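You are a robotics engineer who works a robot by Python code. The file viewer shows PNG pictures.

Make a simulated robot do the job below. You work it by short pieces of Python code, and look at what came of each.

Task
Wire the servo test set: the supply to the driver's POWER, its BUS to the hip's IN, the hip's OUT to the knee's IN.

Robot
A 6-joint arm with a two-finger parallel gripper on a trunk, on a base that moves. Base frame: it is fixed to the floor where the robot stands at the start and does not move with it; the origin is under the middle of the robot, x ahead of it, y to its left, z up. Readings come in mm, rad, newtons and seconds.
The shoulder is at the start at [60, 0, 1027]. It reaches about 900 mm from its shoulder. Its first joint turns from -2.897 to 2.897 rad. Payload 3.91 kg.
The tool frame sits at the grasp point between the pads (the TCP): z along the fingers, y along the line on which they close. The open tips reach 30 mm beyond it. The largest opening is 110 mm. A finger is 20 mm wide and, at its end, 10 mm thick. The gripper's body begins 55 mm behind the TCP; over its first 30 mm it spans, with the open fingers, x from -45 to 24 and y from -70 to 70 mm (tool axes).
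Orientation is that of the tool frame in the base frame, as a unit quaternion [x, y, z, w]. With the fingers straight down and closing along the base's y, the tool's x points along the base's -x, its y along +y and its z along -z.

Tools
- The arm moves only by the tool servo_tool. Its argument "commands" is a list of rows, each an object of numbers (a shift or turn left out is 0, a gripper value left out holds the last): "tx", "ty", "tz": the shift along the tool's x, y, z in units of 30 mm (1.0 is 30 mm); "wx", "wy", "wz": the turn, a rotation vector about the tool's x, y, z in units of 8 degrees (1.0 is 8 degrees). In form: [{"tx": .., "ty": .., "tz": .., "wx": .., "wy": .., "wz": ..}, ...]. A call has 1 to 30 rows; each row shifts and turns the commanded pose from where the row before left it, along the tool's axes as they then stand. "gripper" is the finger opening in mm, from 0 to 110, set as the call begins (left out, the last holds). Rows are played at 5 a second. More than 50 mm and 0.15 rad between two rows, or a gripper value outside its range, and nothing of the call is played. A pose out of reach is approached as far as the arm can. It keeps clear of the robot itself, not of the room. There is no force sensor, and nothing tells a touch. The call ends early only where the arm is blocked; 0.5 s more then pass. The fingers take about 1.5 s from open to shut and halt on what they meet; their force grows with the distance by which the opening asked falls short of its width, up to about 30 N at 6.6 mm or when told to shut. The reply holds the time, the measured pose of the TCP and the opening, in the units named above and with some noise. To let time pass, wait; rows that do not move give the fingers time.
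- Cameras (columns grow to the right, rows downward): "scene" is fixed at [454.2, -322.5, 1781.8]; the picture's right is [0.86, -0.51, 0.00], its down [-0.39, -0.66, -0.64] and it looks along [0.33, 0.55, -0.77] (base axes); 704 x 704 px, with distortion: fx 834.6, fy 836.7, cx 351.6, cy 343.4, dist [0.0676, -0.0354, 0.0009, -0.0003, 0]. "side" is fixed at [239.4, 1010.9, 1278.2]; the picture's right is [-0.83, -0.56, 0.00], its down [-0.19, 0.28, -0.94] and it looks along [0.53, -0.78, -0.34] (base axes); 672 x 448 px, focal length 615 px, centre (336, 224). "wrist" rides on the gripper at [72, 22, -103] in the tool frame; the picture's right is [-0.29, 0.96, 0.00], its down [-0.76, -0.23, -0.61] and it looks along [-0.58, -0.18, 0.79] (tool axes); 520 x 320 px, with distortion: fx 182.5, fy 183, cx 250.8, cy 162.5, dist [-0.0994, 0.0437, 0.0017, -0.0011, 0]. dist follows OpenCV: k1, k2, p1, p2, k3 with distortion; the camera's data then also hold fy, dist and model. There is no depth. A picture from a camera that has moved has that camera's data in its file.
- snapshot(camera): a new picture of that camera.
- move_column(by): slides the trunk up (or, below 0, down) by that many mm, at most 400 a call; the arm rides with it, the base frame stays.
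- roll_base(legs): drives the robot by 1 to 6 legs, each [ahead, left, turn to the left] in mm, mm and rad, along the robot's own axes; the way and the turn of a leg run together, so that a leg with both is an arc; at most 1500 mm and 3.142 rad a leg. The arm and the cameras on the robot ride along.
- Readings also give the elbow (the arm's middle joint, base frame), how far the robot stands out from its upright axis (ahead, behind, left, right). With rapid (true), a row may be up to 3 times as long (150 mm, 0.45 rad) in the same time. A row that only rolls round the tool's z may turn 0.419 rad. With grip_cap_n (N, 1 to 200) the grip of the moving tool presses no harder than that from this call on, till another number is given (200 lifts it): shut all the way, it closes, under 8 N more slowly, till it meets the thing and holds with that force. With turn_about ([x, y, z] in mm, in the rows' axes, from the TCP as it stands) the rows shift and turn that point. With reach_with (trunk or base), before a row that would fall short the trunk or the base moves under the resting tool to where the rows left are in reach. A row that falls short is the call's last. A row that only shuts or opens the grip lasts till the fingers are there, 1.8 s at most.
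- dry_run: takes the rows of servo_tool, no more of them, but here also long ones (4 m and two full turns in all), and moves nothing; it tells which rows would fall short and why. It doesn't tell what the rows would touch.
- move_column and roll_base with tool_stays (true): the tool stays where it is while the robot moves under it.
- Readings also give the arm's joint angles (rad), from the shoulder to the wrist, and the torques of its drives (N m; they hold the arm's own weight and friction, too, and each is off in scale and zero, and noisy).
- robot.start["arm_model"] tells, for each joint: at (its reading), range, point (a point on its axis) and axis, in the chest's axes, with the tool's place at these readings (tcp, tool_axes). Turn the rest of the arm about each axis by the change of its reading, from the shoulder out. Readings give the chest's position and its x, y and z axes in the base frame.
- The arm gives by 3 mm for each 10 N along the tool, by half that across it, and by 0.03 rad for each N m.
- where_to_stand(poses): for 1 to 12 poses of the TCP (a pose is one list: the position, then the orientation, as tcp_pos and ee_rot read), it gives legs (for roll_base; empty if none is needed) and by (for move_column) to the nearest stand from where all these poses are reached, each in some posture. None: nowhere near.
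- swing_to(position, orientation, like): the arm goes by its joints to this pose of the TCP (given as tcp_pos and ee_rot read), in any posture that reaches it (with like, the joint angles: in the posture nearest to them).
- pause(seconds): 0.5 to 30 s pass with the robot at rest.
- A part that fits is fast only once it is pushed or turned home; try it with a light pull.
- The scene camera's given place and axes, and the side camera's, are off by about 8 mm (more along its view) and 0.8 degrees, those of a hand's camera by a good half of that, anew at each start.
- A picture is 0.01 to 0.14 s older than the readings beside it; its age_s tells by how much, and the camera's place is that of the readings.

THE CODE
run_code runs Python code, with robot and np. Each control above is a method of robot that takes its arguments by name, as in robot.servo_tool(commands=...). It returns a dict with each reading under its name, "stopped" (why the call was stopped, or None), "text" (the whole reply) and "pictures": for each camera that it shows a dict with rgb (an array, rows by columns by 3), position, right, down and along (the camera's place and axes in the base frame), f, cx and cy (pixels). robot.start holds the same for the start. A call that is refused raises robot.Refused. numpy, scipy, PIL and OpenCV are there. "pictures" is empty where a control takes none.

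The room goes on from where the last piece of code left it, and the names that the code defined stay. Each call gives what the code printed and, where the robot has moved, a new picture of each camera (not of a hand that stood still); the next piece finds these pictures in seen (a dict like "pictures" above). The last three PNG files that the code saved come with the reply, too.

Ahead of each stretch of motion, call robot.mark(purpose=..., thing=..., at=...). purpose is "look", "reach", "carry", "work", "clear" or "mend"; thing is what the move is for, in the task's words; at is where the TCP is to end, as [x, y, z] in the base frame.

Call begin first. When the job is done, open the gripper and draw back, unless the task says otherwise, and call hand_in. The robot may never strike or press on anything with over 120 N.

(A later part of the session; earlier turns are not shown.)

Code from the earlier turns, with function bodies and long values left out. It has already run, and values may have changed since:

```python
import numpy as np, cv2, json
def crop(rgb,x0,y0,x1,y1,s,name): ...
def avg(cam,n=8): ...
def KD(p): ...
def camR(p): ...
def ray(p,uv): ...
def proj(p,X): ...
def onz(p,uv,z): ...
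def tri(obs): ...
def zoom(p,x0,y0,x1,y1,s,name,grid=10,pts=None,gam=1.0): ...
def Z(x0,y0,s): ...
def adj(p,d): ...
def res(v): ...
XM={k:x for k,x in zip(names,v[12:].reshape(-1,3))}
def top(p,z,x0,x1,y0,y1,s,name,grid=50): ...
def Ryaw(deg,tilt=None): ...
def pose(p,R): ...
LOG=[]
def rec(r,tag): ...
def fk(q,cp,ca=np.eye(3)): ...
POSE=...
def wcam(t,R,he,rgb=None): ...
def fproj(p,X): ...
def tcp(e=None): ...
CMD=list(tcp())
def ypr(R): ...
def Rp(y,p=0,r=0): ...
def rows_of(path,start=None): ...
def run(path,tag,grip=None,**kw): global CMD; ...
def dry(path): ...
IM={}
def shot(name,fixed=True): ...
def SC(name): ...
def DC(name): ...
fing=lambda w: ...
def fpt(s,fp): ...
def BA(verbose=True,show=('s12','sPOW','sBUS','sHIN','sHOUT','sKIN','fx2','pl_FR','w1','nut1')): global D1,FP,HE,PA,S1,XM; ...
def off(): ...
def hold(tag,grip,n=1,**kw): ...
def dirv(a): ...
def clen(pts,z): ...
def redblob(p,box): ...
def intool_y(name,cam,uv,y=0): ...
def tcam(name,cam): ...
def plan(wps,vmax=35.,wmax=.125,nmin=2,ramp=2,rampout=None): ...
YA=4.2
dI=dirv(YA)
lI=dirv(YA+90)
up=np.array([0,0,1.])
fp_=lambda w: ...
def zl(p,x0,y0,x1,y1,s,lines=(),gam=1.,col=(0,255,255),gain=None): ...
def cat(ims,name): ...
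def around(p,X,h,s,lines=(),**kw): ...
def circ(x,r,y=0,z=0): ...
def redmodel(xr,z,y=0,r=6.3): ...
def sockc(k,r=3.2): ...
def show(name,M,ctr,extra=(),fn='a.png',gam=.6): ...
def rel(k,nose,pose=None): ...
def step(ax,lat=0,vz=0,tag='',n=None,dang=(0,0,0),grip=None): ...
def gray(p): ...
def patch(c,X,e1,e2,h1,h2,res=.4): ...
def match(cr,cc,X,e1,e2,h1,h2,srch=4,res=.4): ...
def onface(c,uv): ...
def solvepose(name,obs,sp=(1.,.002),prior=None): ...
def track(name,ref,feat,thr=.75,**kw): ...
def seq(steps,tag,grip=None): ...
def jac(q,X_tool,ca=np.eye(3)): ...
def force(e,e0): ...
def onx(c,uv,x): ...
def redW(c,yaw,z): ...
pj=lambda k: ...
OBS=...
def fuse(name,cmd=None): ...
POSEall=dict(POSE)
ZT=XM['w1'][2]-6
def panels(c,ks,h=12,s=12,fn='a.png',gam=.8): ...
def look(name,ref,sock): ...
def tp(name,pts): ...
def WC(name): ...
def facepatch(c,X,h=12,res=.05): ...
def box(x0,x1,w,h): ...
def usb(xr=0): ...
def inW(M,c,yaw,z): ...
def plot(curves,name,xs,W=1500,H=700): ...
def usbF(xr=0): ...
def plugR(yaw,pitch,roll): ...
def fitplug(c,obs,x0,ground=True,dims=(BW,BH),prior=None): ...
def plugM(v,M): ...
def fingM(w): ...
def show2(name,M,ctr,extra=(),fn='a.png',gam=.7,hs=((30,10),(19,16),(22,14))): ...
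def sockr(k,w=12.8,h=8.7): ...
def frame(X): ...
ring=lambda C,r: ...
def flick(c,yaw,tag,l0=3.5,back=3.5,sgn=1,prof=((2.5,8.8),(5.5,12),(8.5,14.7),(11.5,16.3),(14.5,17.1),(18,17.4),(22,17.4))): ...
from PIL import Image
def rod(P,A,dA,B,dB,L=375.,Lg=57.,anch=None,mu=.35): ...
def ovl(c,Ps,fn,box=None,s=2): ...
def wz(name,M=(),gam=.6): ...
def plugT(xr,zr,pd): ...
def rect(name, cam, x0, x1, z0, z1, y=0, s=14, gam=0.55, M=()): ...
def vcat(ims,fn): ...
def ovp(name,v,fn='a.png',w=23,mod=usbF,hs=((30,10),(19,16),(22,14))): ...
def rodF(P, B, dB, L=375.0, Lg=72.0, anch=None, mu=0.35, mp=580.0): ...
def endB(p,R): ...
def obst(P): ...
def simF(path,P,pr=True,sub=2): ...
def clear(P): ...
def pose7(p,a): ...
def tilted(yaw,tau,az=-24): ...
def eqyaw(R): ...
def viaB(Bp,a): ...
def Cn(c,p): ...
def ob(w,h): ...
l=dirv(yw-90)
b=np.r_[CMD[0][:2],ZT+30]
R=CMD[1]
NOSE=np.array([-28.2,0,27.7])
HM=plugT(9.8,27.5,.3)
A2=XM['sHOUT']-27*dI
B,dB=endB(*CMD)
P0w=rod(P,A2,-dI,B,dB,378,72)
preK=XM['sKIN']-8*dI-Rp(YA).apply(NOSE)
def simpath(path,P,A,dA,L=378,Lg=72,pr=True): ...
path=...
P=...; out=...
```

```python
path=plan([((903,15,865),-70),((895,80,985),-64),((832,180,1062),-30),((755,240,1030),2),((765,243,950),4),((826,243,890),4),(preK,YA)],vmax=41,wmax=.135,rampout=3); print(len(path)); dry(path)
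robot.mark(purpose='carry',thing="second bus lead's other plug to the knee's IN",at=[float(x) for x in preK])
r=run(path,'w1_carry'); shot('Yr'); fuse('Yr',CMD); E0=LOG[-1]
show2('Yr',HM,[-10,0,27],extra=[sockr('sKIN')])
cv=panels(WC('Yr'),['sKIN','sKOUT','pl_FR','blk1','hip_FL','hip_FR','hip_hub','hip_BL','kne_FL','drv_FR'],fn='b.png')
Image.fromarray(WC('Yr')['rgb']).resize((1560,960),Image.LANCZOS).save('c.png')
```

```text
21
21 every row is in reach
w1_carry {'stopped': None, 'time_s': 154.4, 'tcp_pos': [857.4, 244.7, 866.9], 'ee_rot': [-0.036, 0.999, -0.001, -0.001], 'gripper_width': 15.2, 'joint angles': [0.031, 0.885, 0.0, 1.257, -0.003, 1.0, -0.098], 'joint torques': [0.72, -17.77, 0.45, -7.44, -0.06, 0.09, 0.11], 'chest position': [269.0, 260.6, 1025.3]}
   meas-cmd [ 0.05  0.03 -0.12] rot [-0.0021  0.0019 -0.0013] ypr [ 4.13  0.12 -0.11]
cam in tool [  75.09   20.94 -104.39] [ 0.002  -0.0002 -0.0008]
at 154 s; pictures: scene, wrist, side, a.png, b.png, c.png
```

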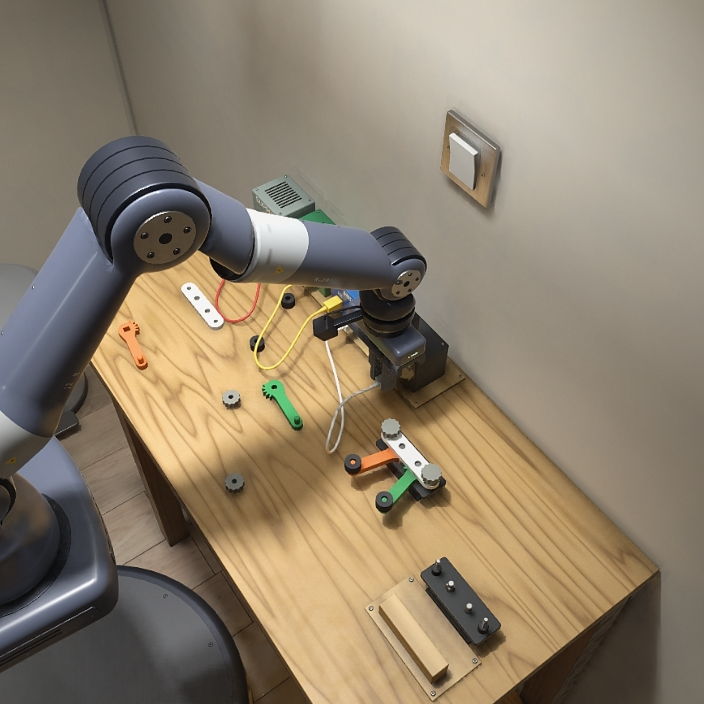

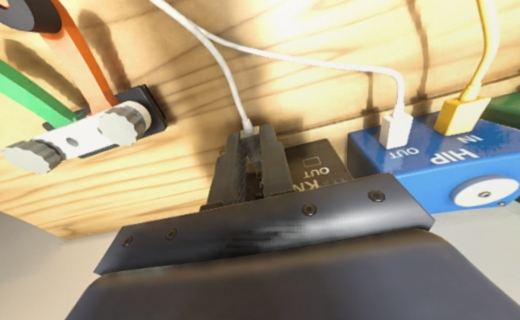

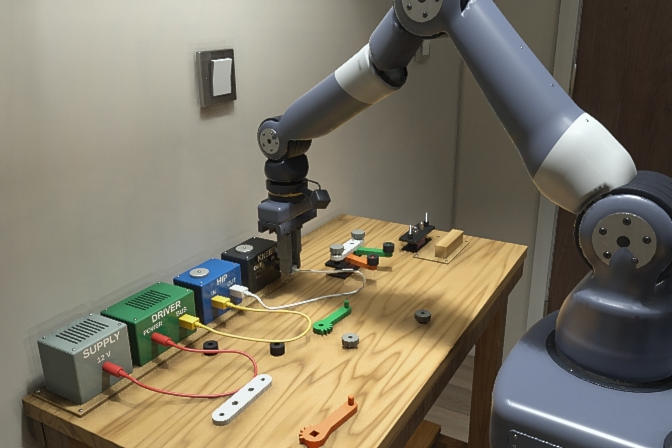

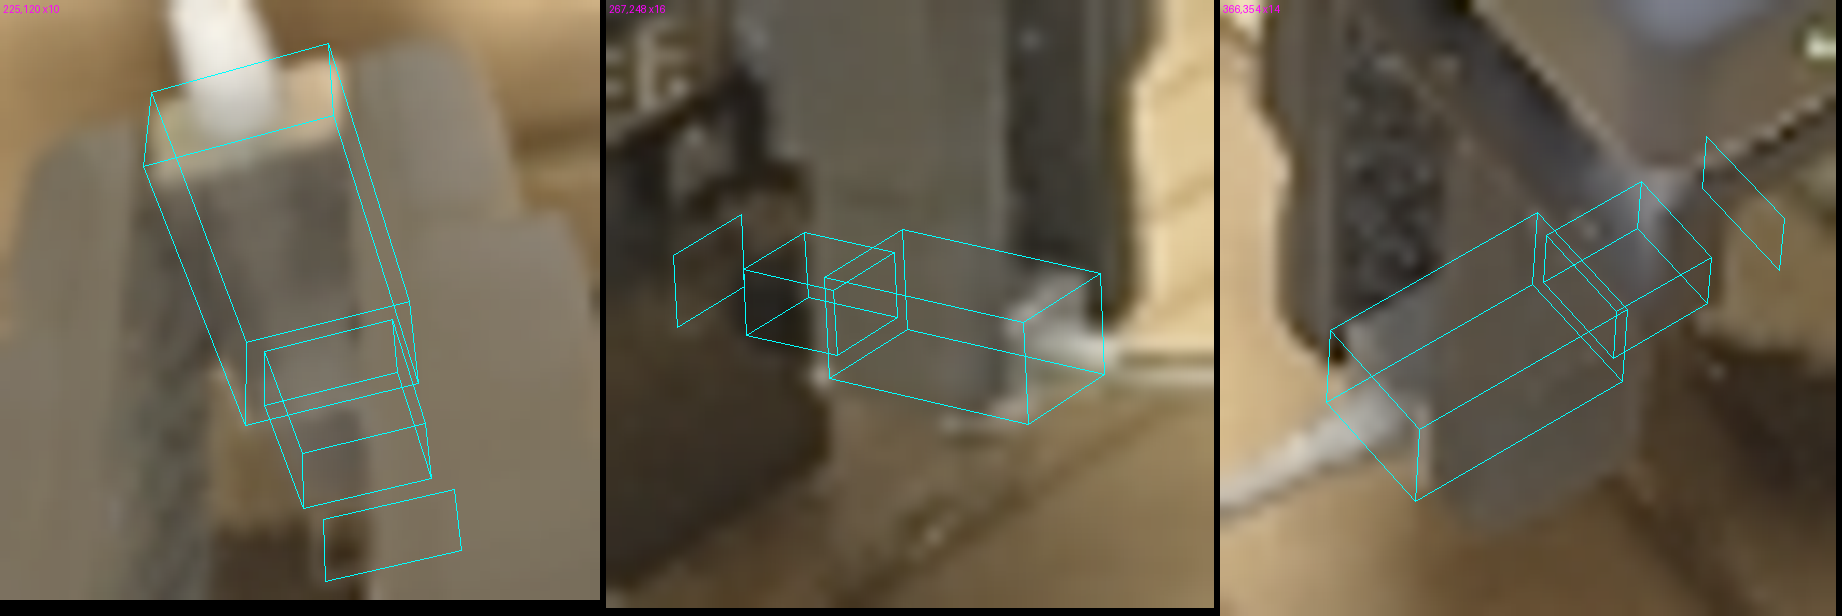

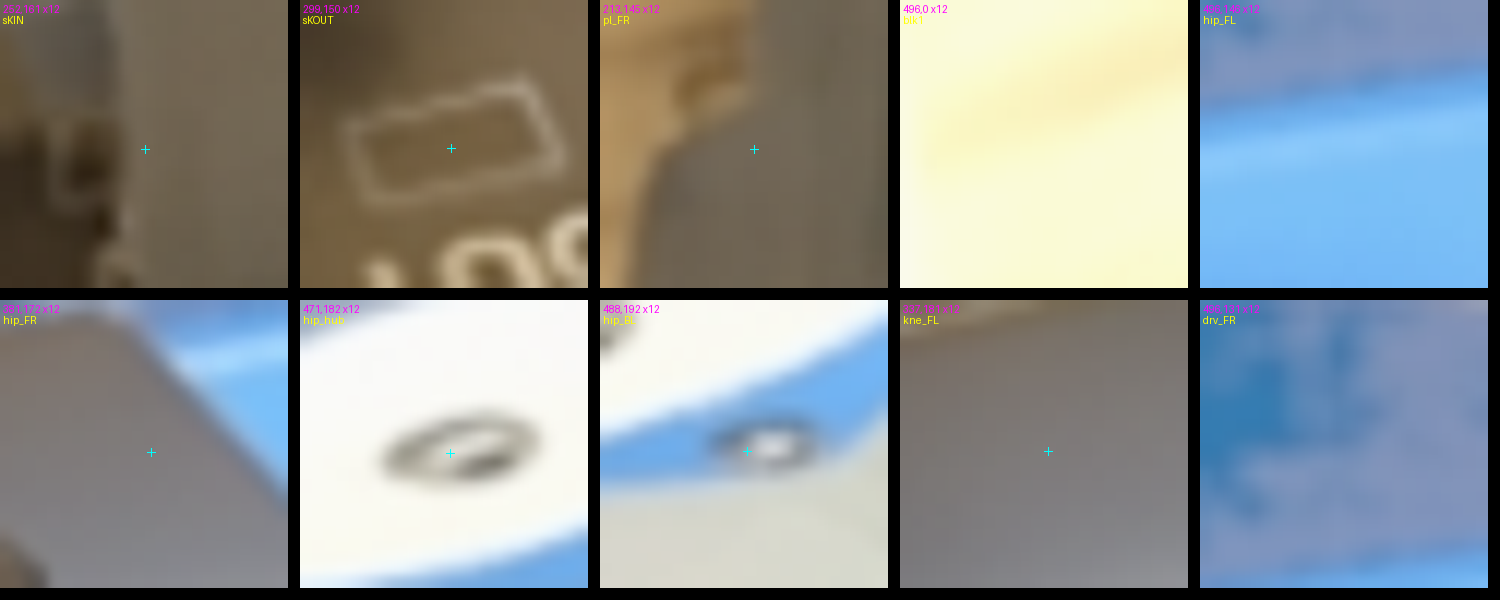

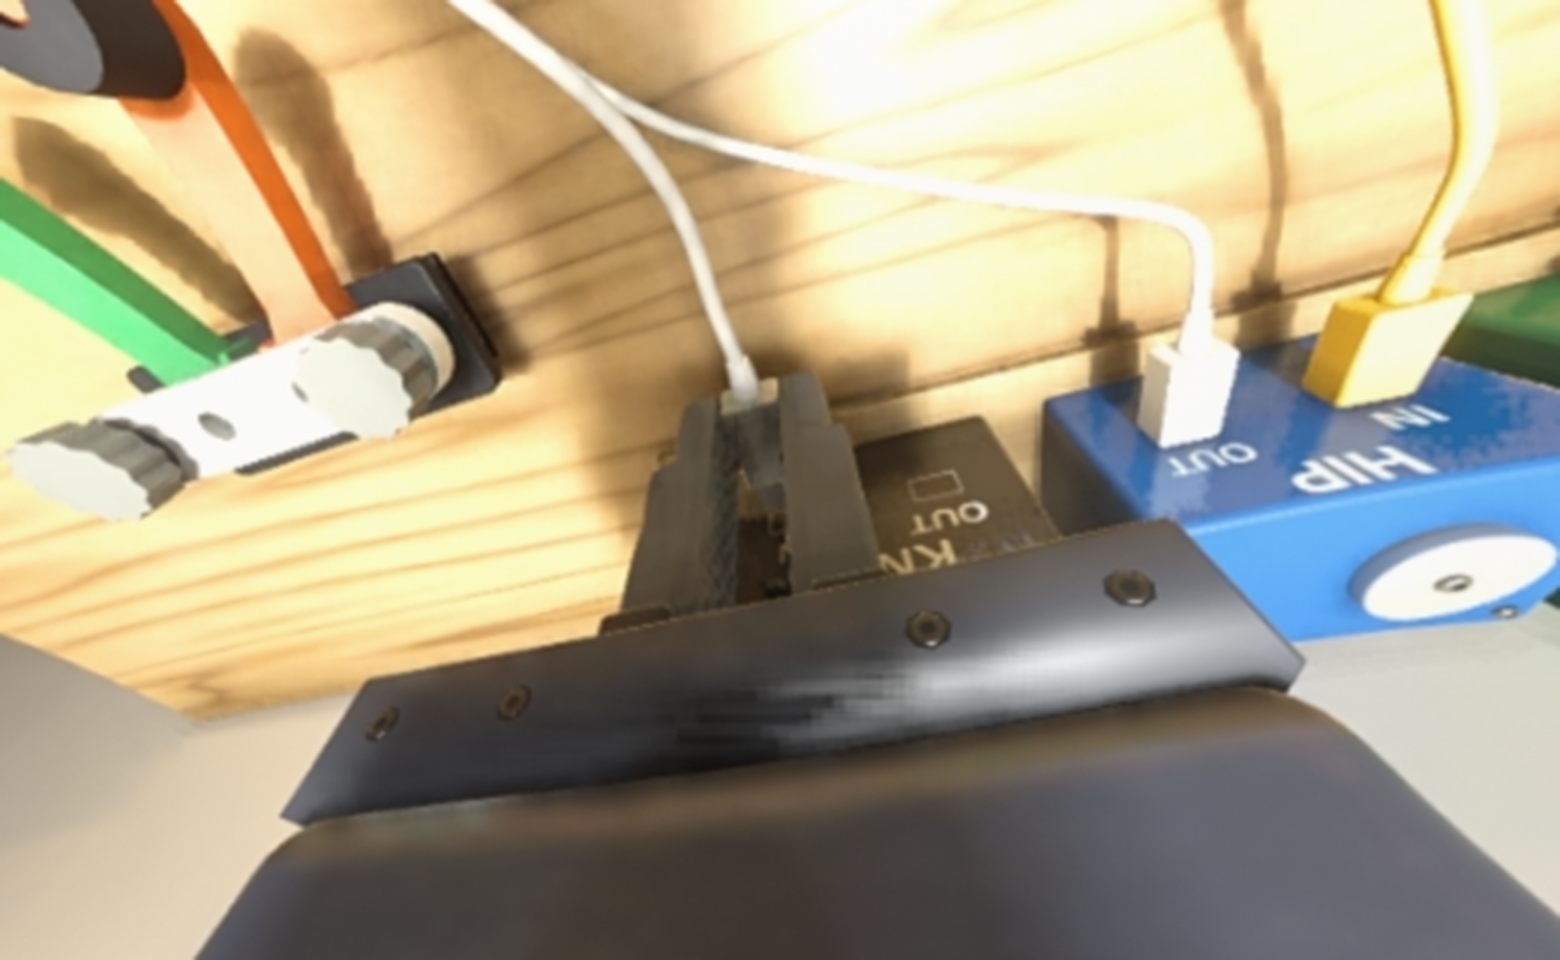

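```python
for k,x,y,sg in[('sKOUT',450,143,.25),('hip_hub',461,449,.4),('hip_BL',765,445,.45)]: OBS.append(('Yr',k,cv(k,x,y),sg))
for n in ['Yo','Yp','Yq']: POSEall[n]=POSE.pop(n)
BA(False); print('BA rel',rel('sKIN',NOSE,PA['Yr']).round(2), ypr(PA['Yr'][1]).round(2), (PA['Yr'][0]-CMD[0]).round(2), XM['sKIN'].round(2),XM['sKOUT'].round(2))
print('HIN',rel('sHIN',np.array([-27.8,0,28.55]),PA['Xo']).round(2),'HOUT',rel('sHOUT',np.array([-27.3,0,28.5]),PA['Yh']).round(2))
IM['Yr']['D']=avg('side',12); IM['Yr']['S']=avg('scene',12); IM['Yr']['W']=avg('wrist',14)
def wz2(name,k,M=(),gam=.5): return zl(WC(name),232,118,272,186,14,[sockr(k)]+[tp(name,m) for m in M],gam=gam)
cat([wz2('Xo','sHIN'),wz2('Yh','sHOUT'),wz2('Yr','sKIN')],'a.png')
vcat([rect(n,DC(n),-45,30,8,42,y=6,s=16,gam=.5) for n in('Yh','Yr')],'b.png')
vcat([rect(n,SC(n),-45,30,8,42,y=-6,s=16,gam=.5) for n in('Yh','Yr')],'c.png')
```

```text
BA rel [-8.33 -0.09  0.28] [ 4.1   0.12 -0.12] [-0.36 -0.03  0.32] [893.36 247.28 839.3 ] [890.06 291.21 839.24]
HIN [-7.36  0.21 -1.8 ] HOUT [-10.08   1.59  -1.  ]
at 154 s; pictures: a.png, b.png, c.png
```

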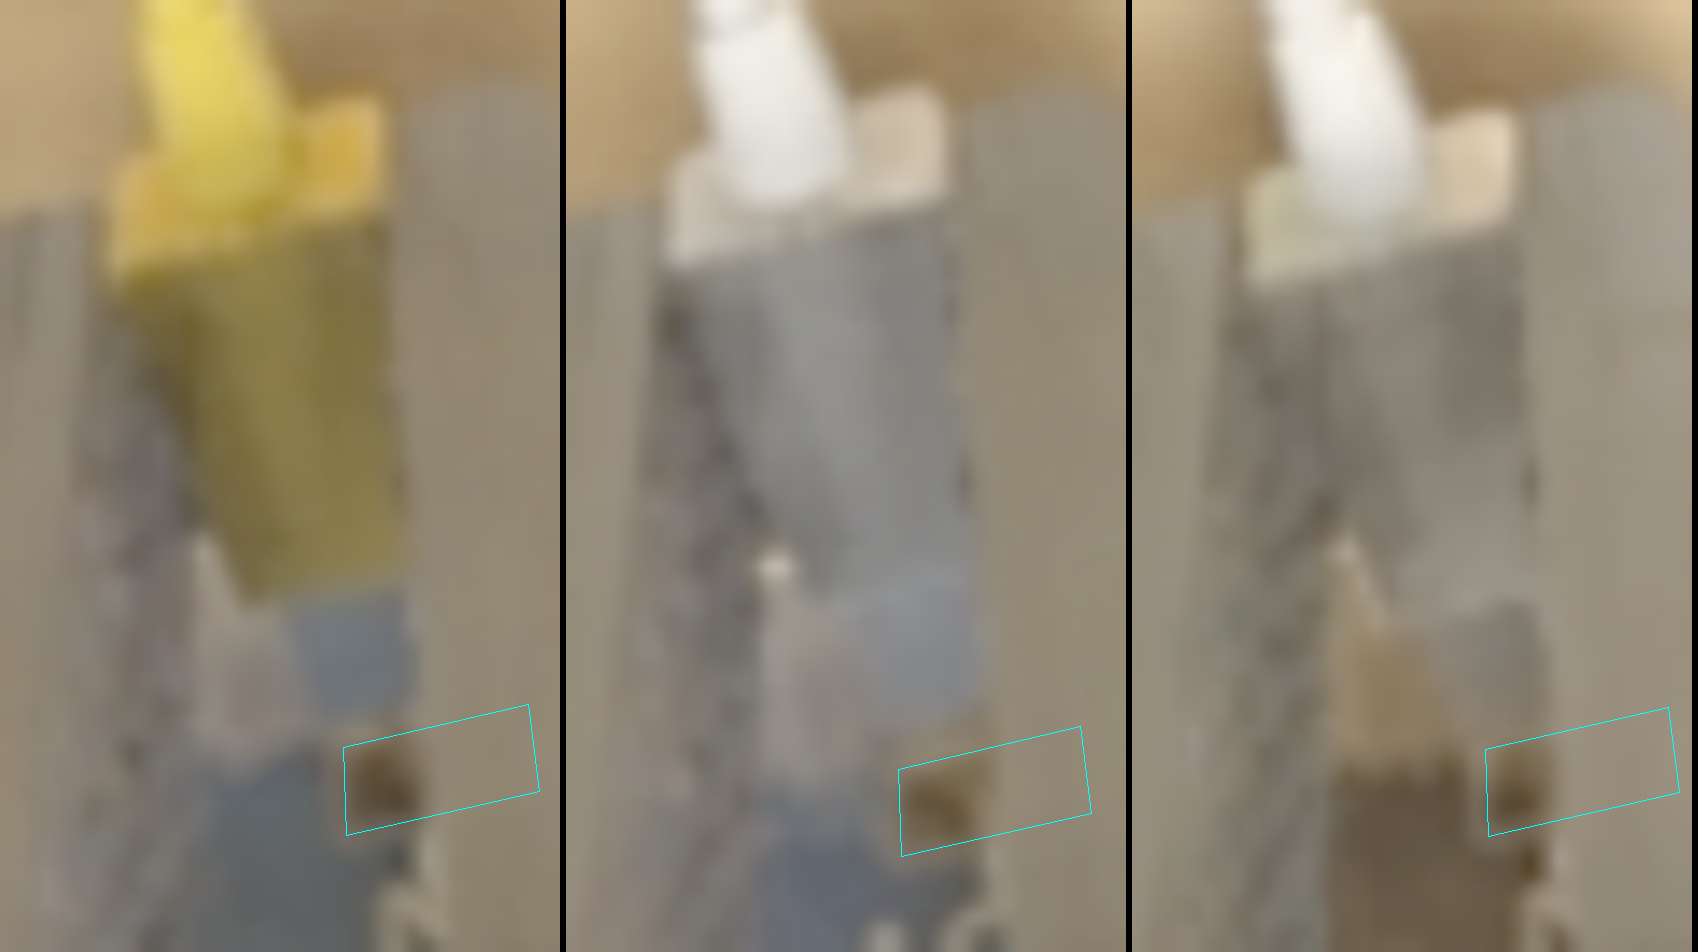

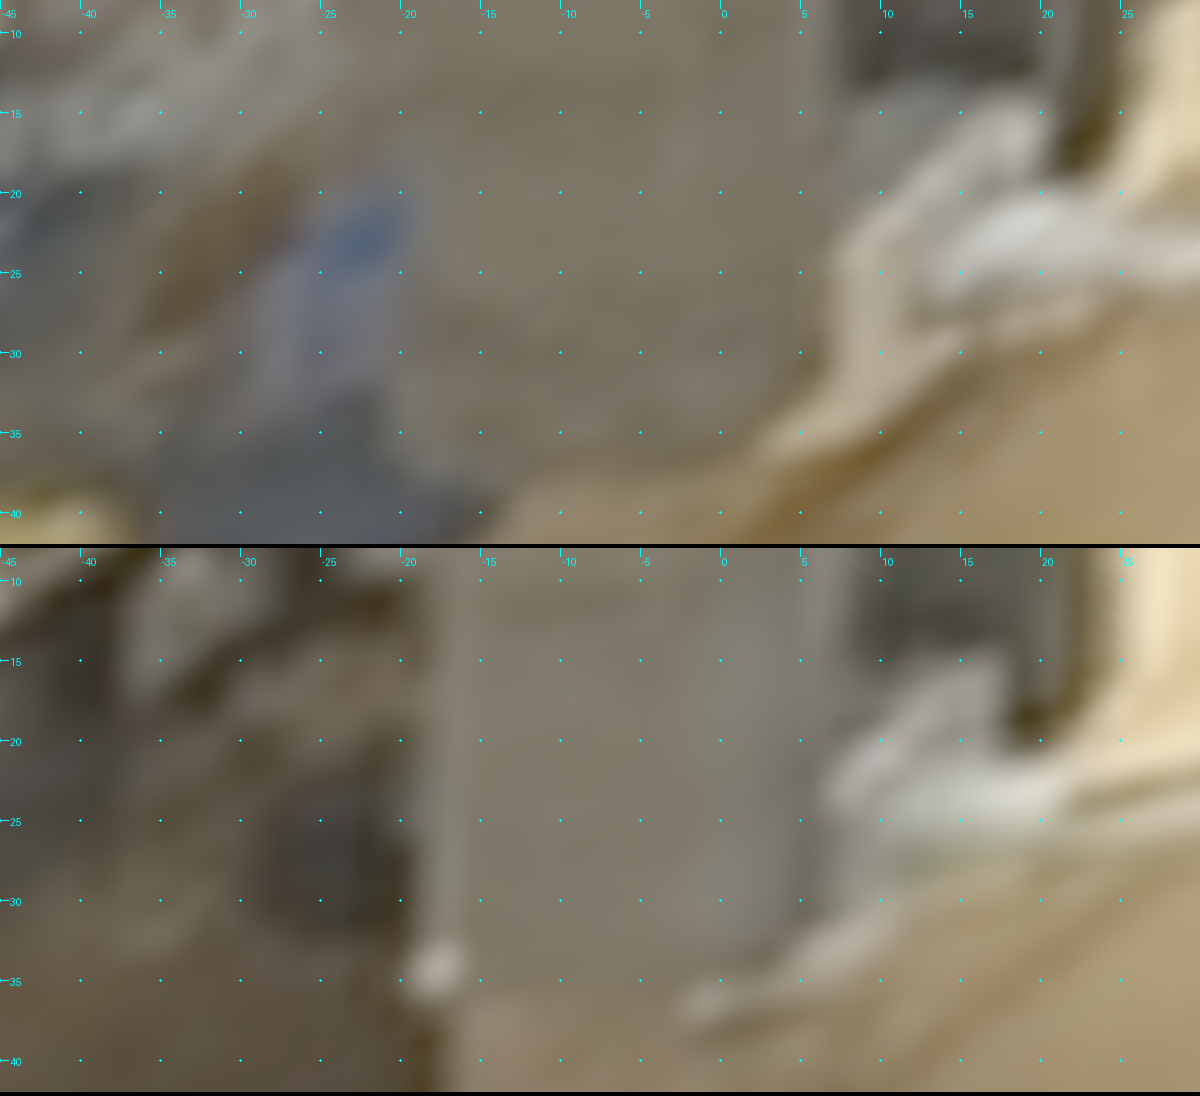

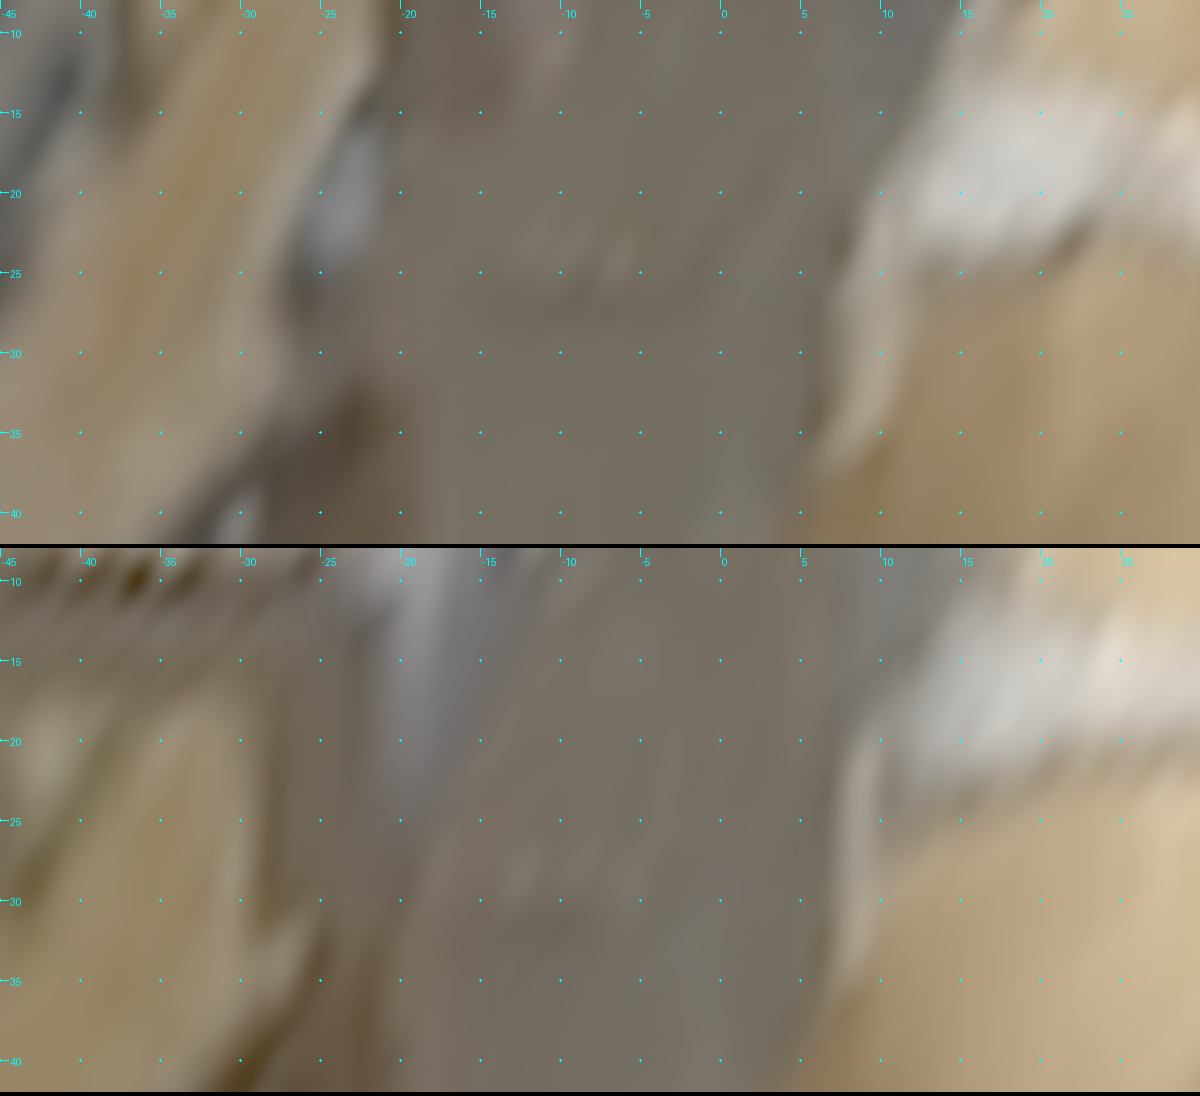

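```python
NOSE=np.array([-28.3,0,27.8]); HM=plugT(9.7,27.6,.3)
c=WC('Yr')
FEAT=[(XM['sKOUT'],lI,up,9,7),(onface(c,(316,172)),lI,up,10,4),(onface(c,(404,154)),lI,up,11,5),(onface(c,(472,140)),lI,up,7,4),(onface(c,(454,156)),lI,up,12,5),(XM['hip_hub'],dI,lI,4,4),(onz(c,(72,141.5),850),dI,lI,5,5),(onz(c,(144,86),803),dI,lI,6,6),(onz(c,(165,128),828),dI,lI,5,5)]
robot.mark(purpose='carry',thing="second bus lead's other plug to the knee's IN",at=[float(x) for x in CMD[0]+6.6*dI])
seq([(3.6,0,-.2),(6.6,0,-.25)],'w1_near')
look('Ys','Yr','sKIN'); print(force(LOG[-1],E0),rel('sKIN',NOSE,CMD))
show2('Ys',HM,[-20,0,27],extra=[sockr('sKIN')],gam=.5,hs=((20,15),(14,21),(14,21)))
```

```text
w1_near {'stopped': None, 'time_s': 155.2, 'tcp_pos': [863.8, 246.0, 866.5], 'ee_rot': [-0.036, 0.999, -0.001, -0.002], 'gripper_width': 15.2, 'joint angles': [0.028, 0.902, 0.0, 1.227, -0.003, 1.016, -0.096], 'joint torques': [0.76, -17.85, 0.36, -7.51, -0.13, 0.01, 0.12], 'chest position': [269.1, 260.6, 1025.3]}
   meas-cmd [-0.13  0.85 -0.27] rot [-0.0021  0.0039 -0.0013] ypr [ 4.13  0.23 -0.11]
cam in tool [  72.7    20.76 -103.94] [ 0.0005 -0.0005  0.0013]
scores [0.93, 0.98, 0.96, 0, 0.97, 0.97, 0.98, 0.92, 0.95]
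Ys vis-read [ 0.1653 -0.3078  0.0812 -0.     -0.0015 -0.0007] res px [[0.01, -0.02], [0.01, 0.03], [-0.01, 0.0], [-0.03, -0.02], [0.02, 0.02], [-0.1, -0.02], [0.2, 0.55], [-0.04, -0.33]]
REL [-1.21  0.46 -0.59] true-cmd [ 0.07  0.54 -0.19] ypr [ 4.09  0.15 -0.11]
[ 0.3 -0.2 -0. ] [-1.20870534  0.02646016 -0.32764513]
at 155 s; pictures: scene, wrist, side, a.png
```

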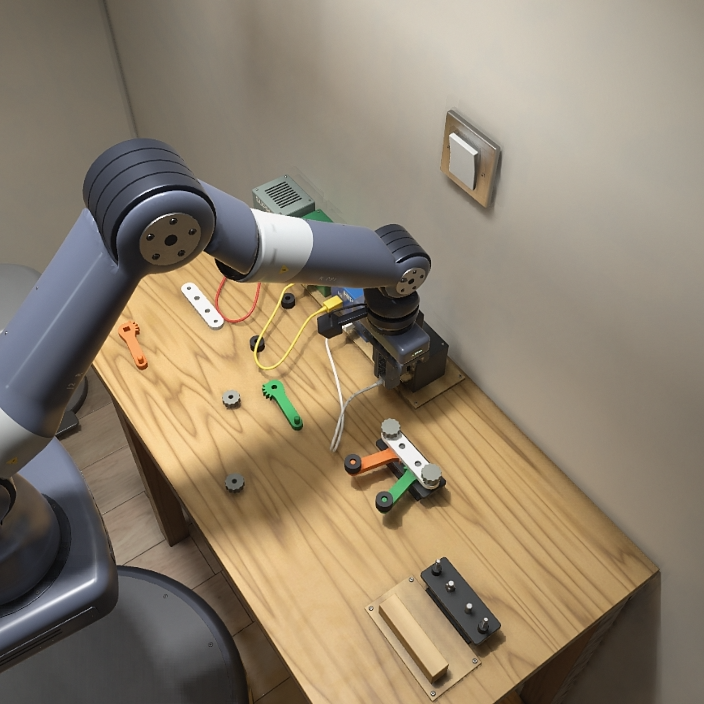

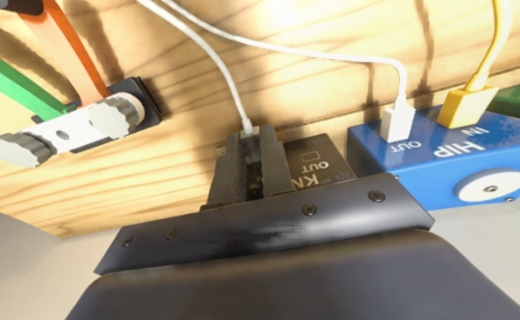

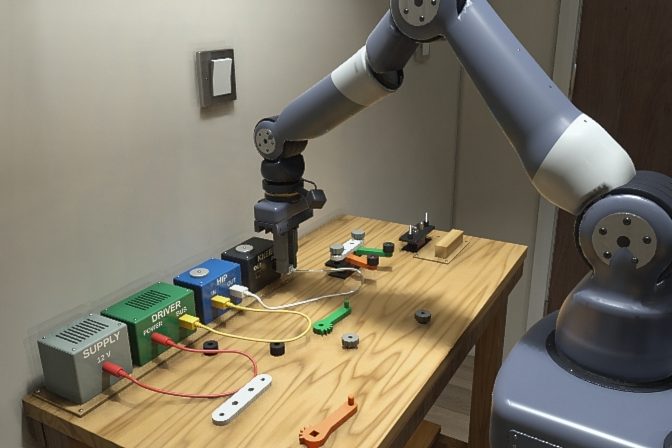

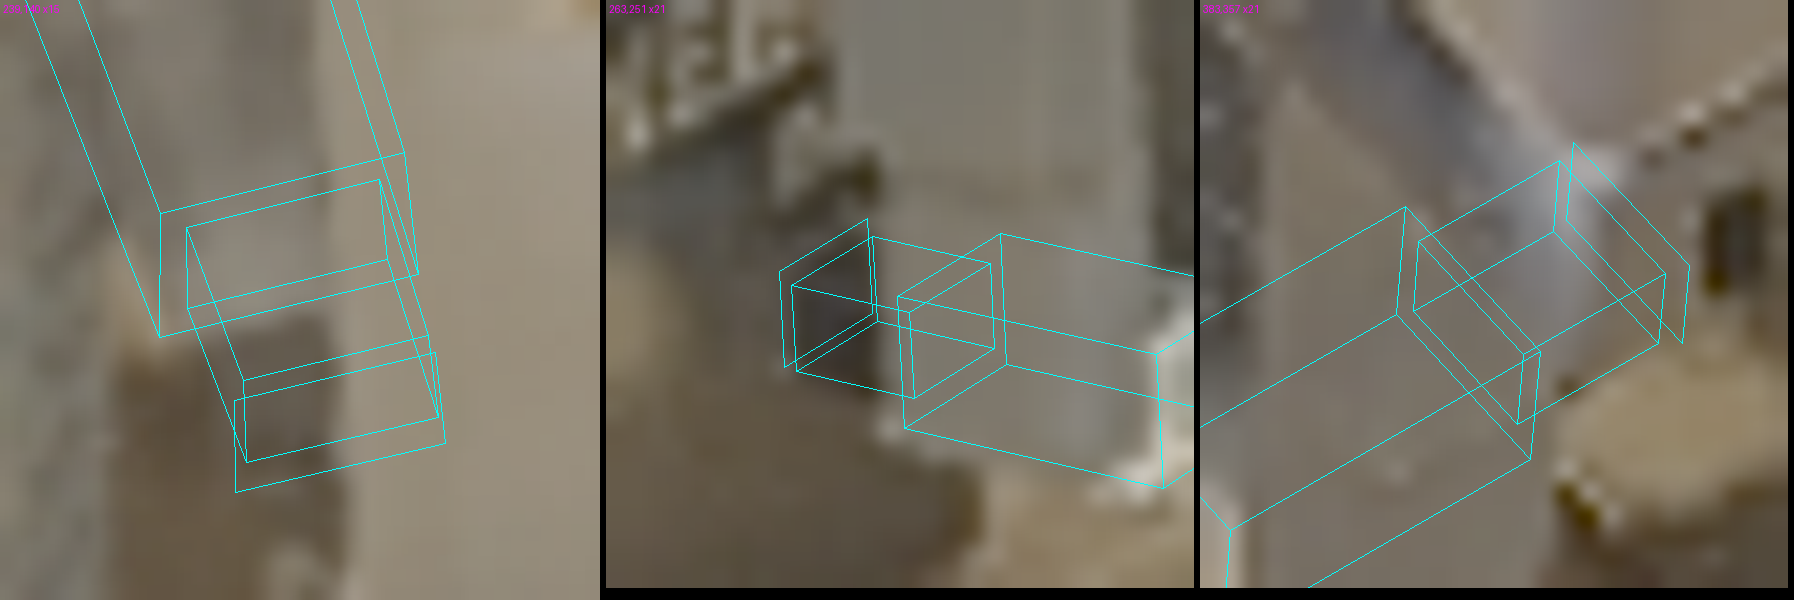

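```python
robot.mark(purpose='work',thing="second bus lead's other plug into the knee's IN",at=[float(x) for x in CMD[0]+12.5*dI])
seq([(.6,-.45,.35),(2.1,-.45,.35),(3.8,-.45,.35),(5.4,-.45,.35)],'w1_in1')
look('Yt','Yr','sKIN'); print(force(LOG[-1],E0))
show2('Yt',HM,[-20,0,27],extra=[sockr('sKIN')],gam=.5,hs=((20,15),(14,21),(14,21)))
```

```text
w1_in1 {'stopped': None, 'time_s': 156.2, 'tcp_pos': [867.2, 246.3, 868.1], 'ee_rot': [-0.036, 0.999, -0.003, -0.002], 'gripper_width': 15.2, 'joint angles': [0.028, 0.908, 0.0, 1.21, -0.003, 1.028, -0.096], 'joint torques': [0.84, -18.02, 0.52, -9.4, -0.09, -0.62, 0.07], 'chest position': [268.9, 260.6, 1025.3]}
   meas-cmd [-2.15  1.2   0.98] rot [-0.0061  0.0038 -0.0013] ypr [ 4.13  0.24 -0.34]
cam in tool [  73.39   20.8  -103.92] [-0.0024  0.0023 -0.0008]
scores [0.9, 0.97, 0.95, 0, 0.97, 0.97, 0.98, 0.84, 0.93]
Yt vis-read [-0.7075 -0.5179 -0.0536  0.003  -0.0004 -0.0008] res px [[0.04, -0.08], [-0.02, -0.02], [0.04, -0.01], [0.03, -0.0], [-0.04, 0.11], [0.03, -0.03], [0.04, 0.61], [-0.19, -0.32]]
REL [1.29 0.33 0.84] true-cmd [-2.8   0.89  0.92] ypr [ 4.08  0.21 -0.17]
[ 3.2 -0.5 -0. ]
at 156 s; pictures: scene, wrist, side, a.png
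```

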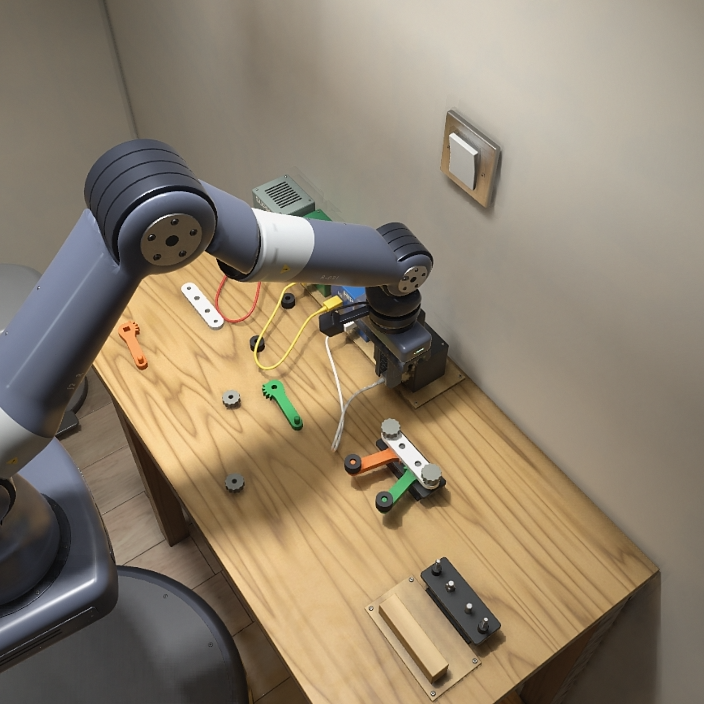

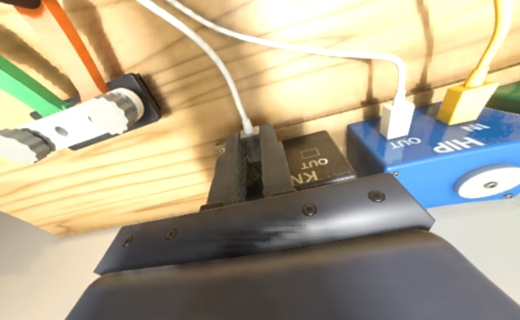

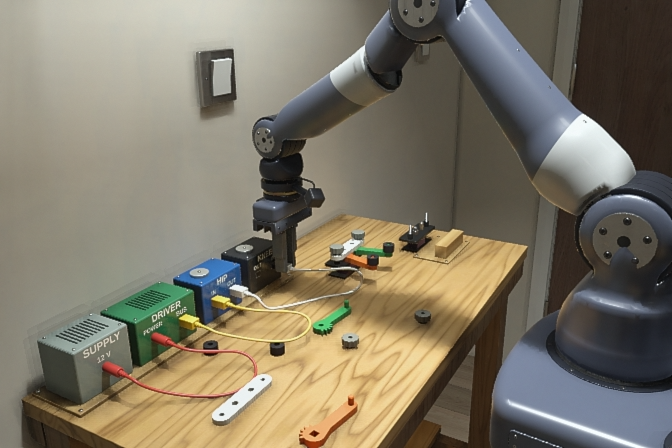

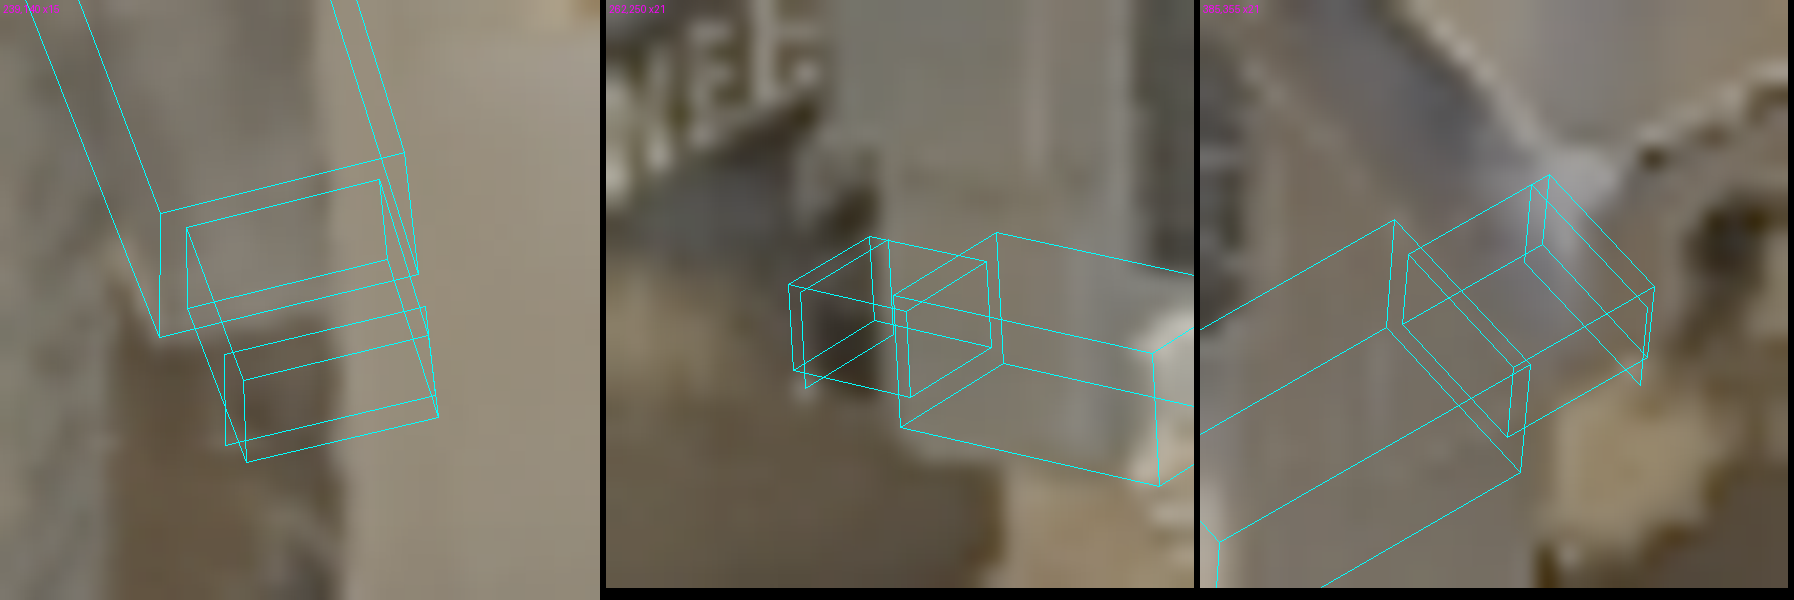

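```python
seq([(1.5,-.15,-.6),(4,-.15,-.6)],'w1_in2')
r_=look('Yu','Yr','sKIN'); F=force(LOG[-1],E0); print(F)
if r_[0]>3 and F[0]<11:
    seq([(2.8,0,0),(6,0,0),(9,0,0),(11.8,0,0)],'w1_in3'); look('Yv','Yr','sKIN'); print(force(LOG[-1],E0))
    show2('Yv',HM,[-20,0,27],extra=[sockr('sKIN')],gam=.5,hs=((30,10),(14,21),(14,21)))
```

```text
w1_in2 {'stopped': None, 'time_s': 156.9, 'tcp_pos': [870.9, 245.9, 867.8], 'ee_rot': [-0.037, 0.999, -0.001, -0.003], 'gripper_width': 15.2, 'joint angles': [0.026, 0.916, 0.0, 1.192, -0.005, 1.038, -0.093], 'joint torques': [-0.76, -17.19, 0.08, -10.55, 0.03, -1.39, 0.12], 'chest position': [268.5, 260.5, 1025.4]}
   meas-cmd [-2.45  0.66  1.28] rot [-0.0022  0.0059  0.0007] ypr [ 4.24  0.35 -0.1 ]
cam in tool [  72.67   20.9  -104.6 ] [0.0016 0.002  0.0049]
scores [0.95, 0.97, 0.97, 0, 0, 0, 0.99, 0.8, 0.84]
Yu vis-read [-0.8158  0.16    0.2846 -0.0003 -0.0012 -0.0037] res px [[0.06, -0.05], [0.03, 0.06], [-0.05, 0.02], [-0.13, -0.04], [0.34, 1.08], [-0.08, -0.43]]
REL [4.86 0.34 0.84] true-cmd [-3.2   1.06  1.56] ypr [ 4.03  0.28 -0.12]
[ 7.1  1.  -2.4]
w1_in3 {'stopped': None, 'time_s': 158.1, 'tcp_pos': [877.0, 246.8, 869.2], 'ee_rot': [-0.036, 0.999, -0.002, -0.01], 'gripper_width': 15.2, 'joint angles': [0.026, 0.942, 0.0, 1.143, -0.005, 1.077, -0.094], 'joint torques': [-1.36, -18.41, 0.03, -17.27, 0.28, -5.58, 0.16], 'chest position': [265.8, 260.4, 1026.5]}
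   meas-cmd [-8.12  0.7   2.68] rot [-0.0047  0.0198 -0.0013] ypr [ 4.13  1.15 -0.19]
cam in tool [  72.83   21.11 -102.92] [-0.001   0.001  -0.0014]
scores [0.91, 0.95, 0.97, 0, 0, 0, 0.98, 0, 0.74]
Yv vis-read [-0.6164 -0.2943 -0.8744  0.0011 -0.0003 -0.0006] res px [[0.0, -0.0], [-0.07, 0.08], [0.03, -0.04], [0.02, -0.06]]
REL [10.76  0.35  0.67] true-cmd [-8.68  1.04  1.8 ] ypr [ 4.09  1.13 -0.13]
[25.4  0.3 -6. ]
at 158 s; pictures: scene, wrist, side, a.png
```

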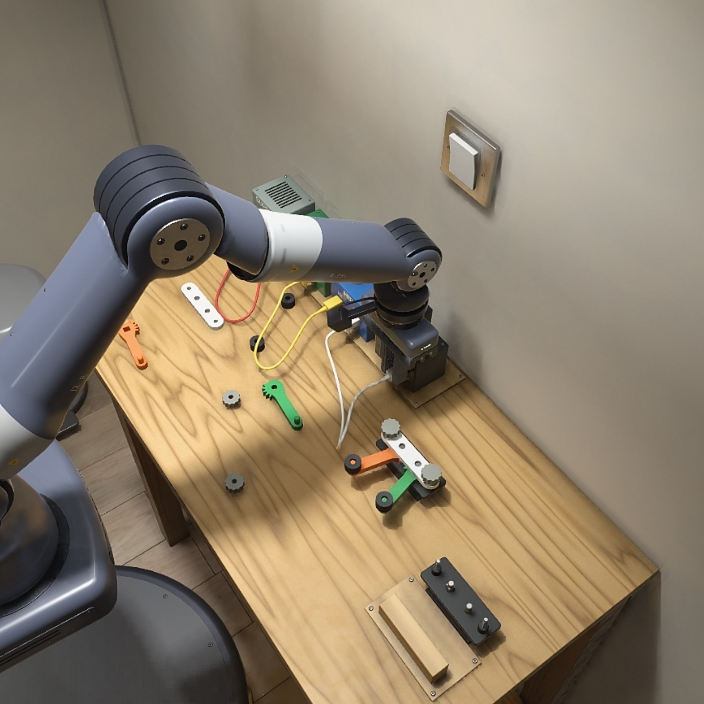

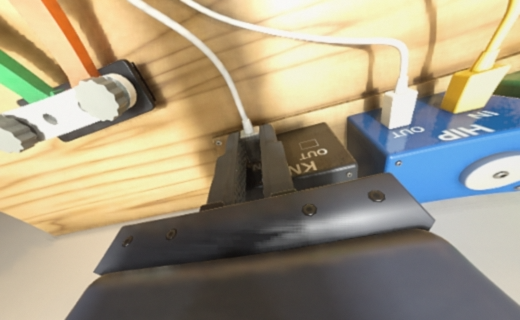

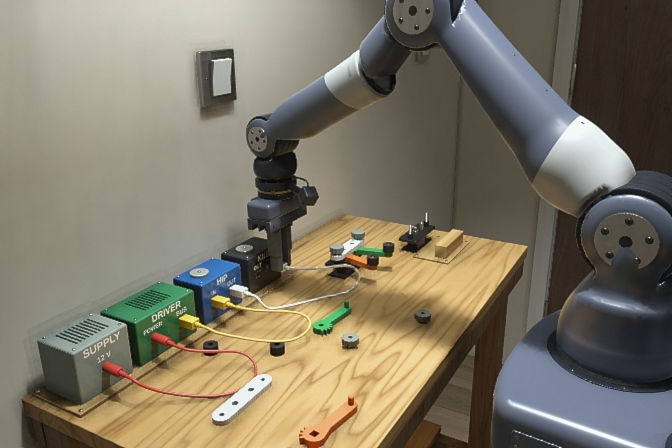

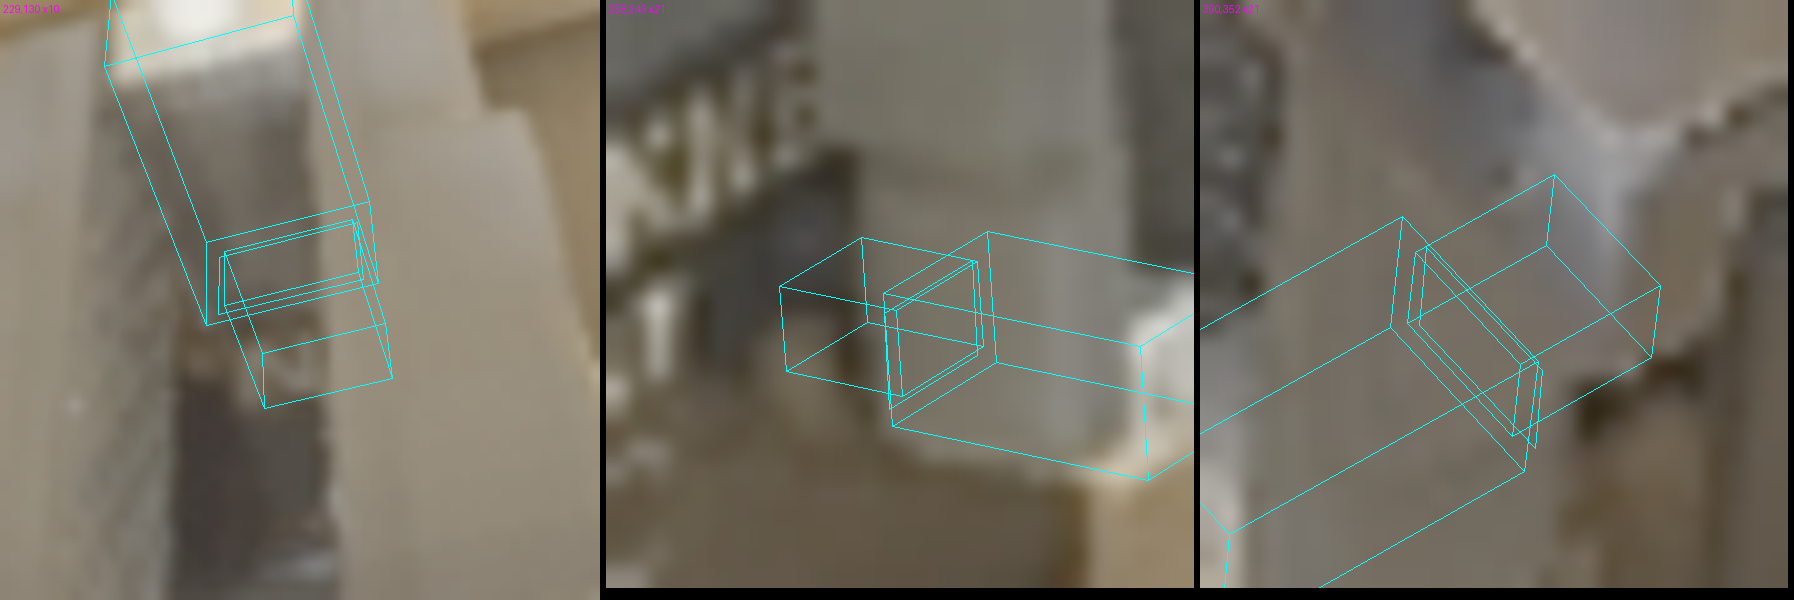

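```python
robot.mark(purpose='work',thing="bus plug in the knee's IN: press home and light pull",at=[float(x) for x in CMD[0]-9.6*dI+.9*up])
seq([(1.2,0,.9),(1.2,0,.9),(-3.5,0,.9),(-7.6,0,.9),(-9.7,0,.9)],'w1_pull')
look('Yw','Yr','sKIN'); print(force(LOG[-1],E0))
show2('Yw',HM,[-10,0,27],extra=[sockr('sKIN')],gam=.5)
```

```text
w1_pull {'stopped': None, 'time_s': 159.3, 'tcp_pos': [876.2, 246.0, 868.2], 'ee_rot': [-0.037, 0.999, 0.0, 0.001], 'gripper_width': 15.2, 'joint angles': [0.028, 0.923, 0.0, 1.18, 0.002, 1.033, -0.099], 'joint torques': [-0.23, -17.79, 0.23, -6.14, 0.01, 0.84, 0.14], 'chest position': [269.3, 259.1, 1027.0]}
   meas-cmd [0.76 0.61 0.78] rot [ 0.0001 -0.002   0.0007] ypr [ 4.24 -0.11 -0.  ]
cam in tool [  73.66   20.81 -102.25] [-0.0006 -0.0031  0.0003]
scores [0.91, 0.96, 0.96, 0, 0, 0, 0.98, 0.66, 0.78]
Yw vis-read [-0.5625  0.2377 -0.372   0.002  -0.0001 -0.0021] res px [[0.05, 0.07], [0.01, 0.1], [-0.03, -0.01], [0.06, 0.02], [-0.13, -0.55]]
REL [10.61  0.27  0.79] true-cmd [0.26 0.83 0.4 ] ypr [ 4.12 -0.13  0.11]
[-3.3  1.4  1. ]
at 159 s; pictures: scene, wrist, side, a.png
```

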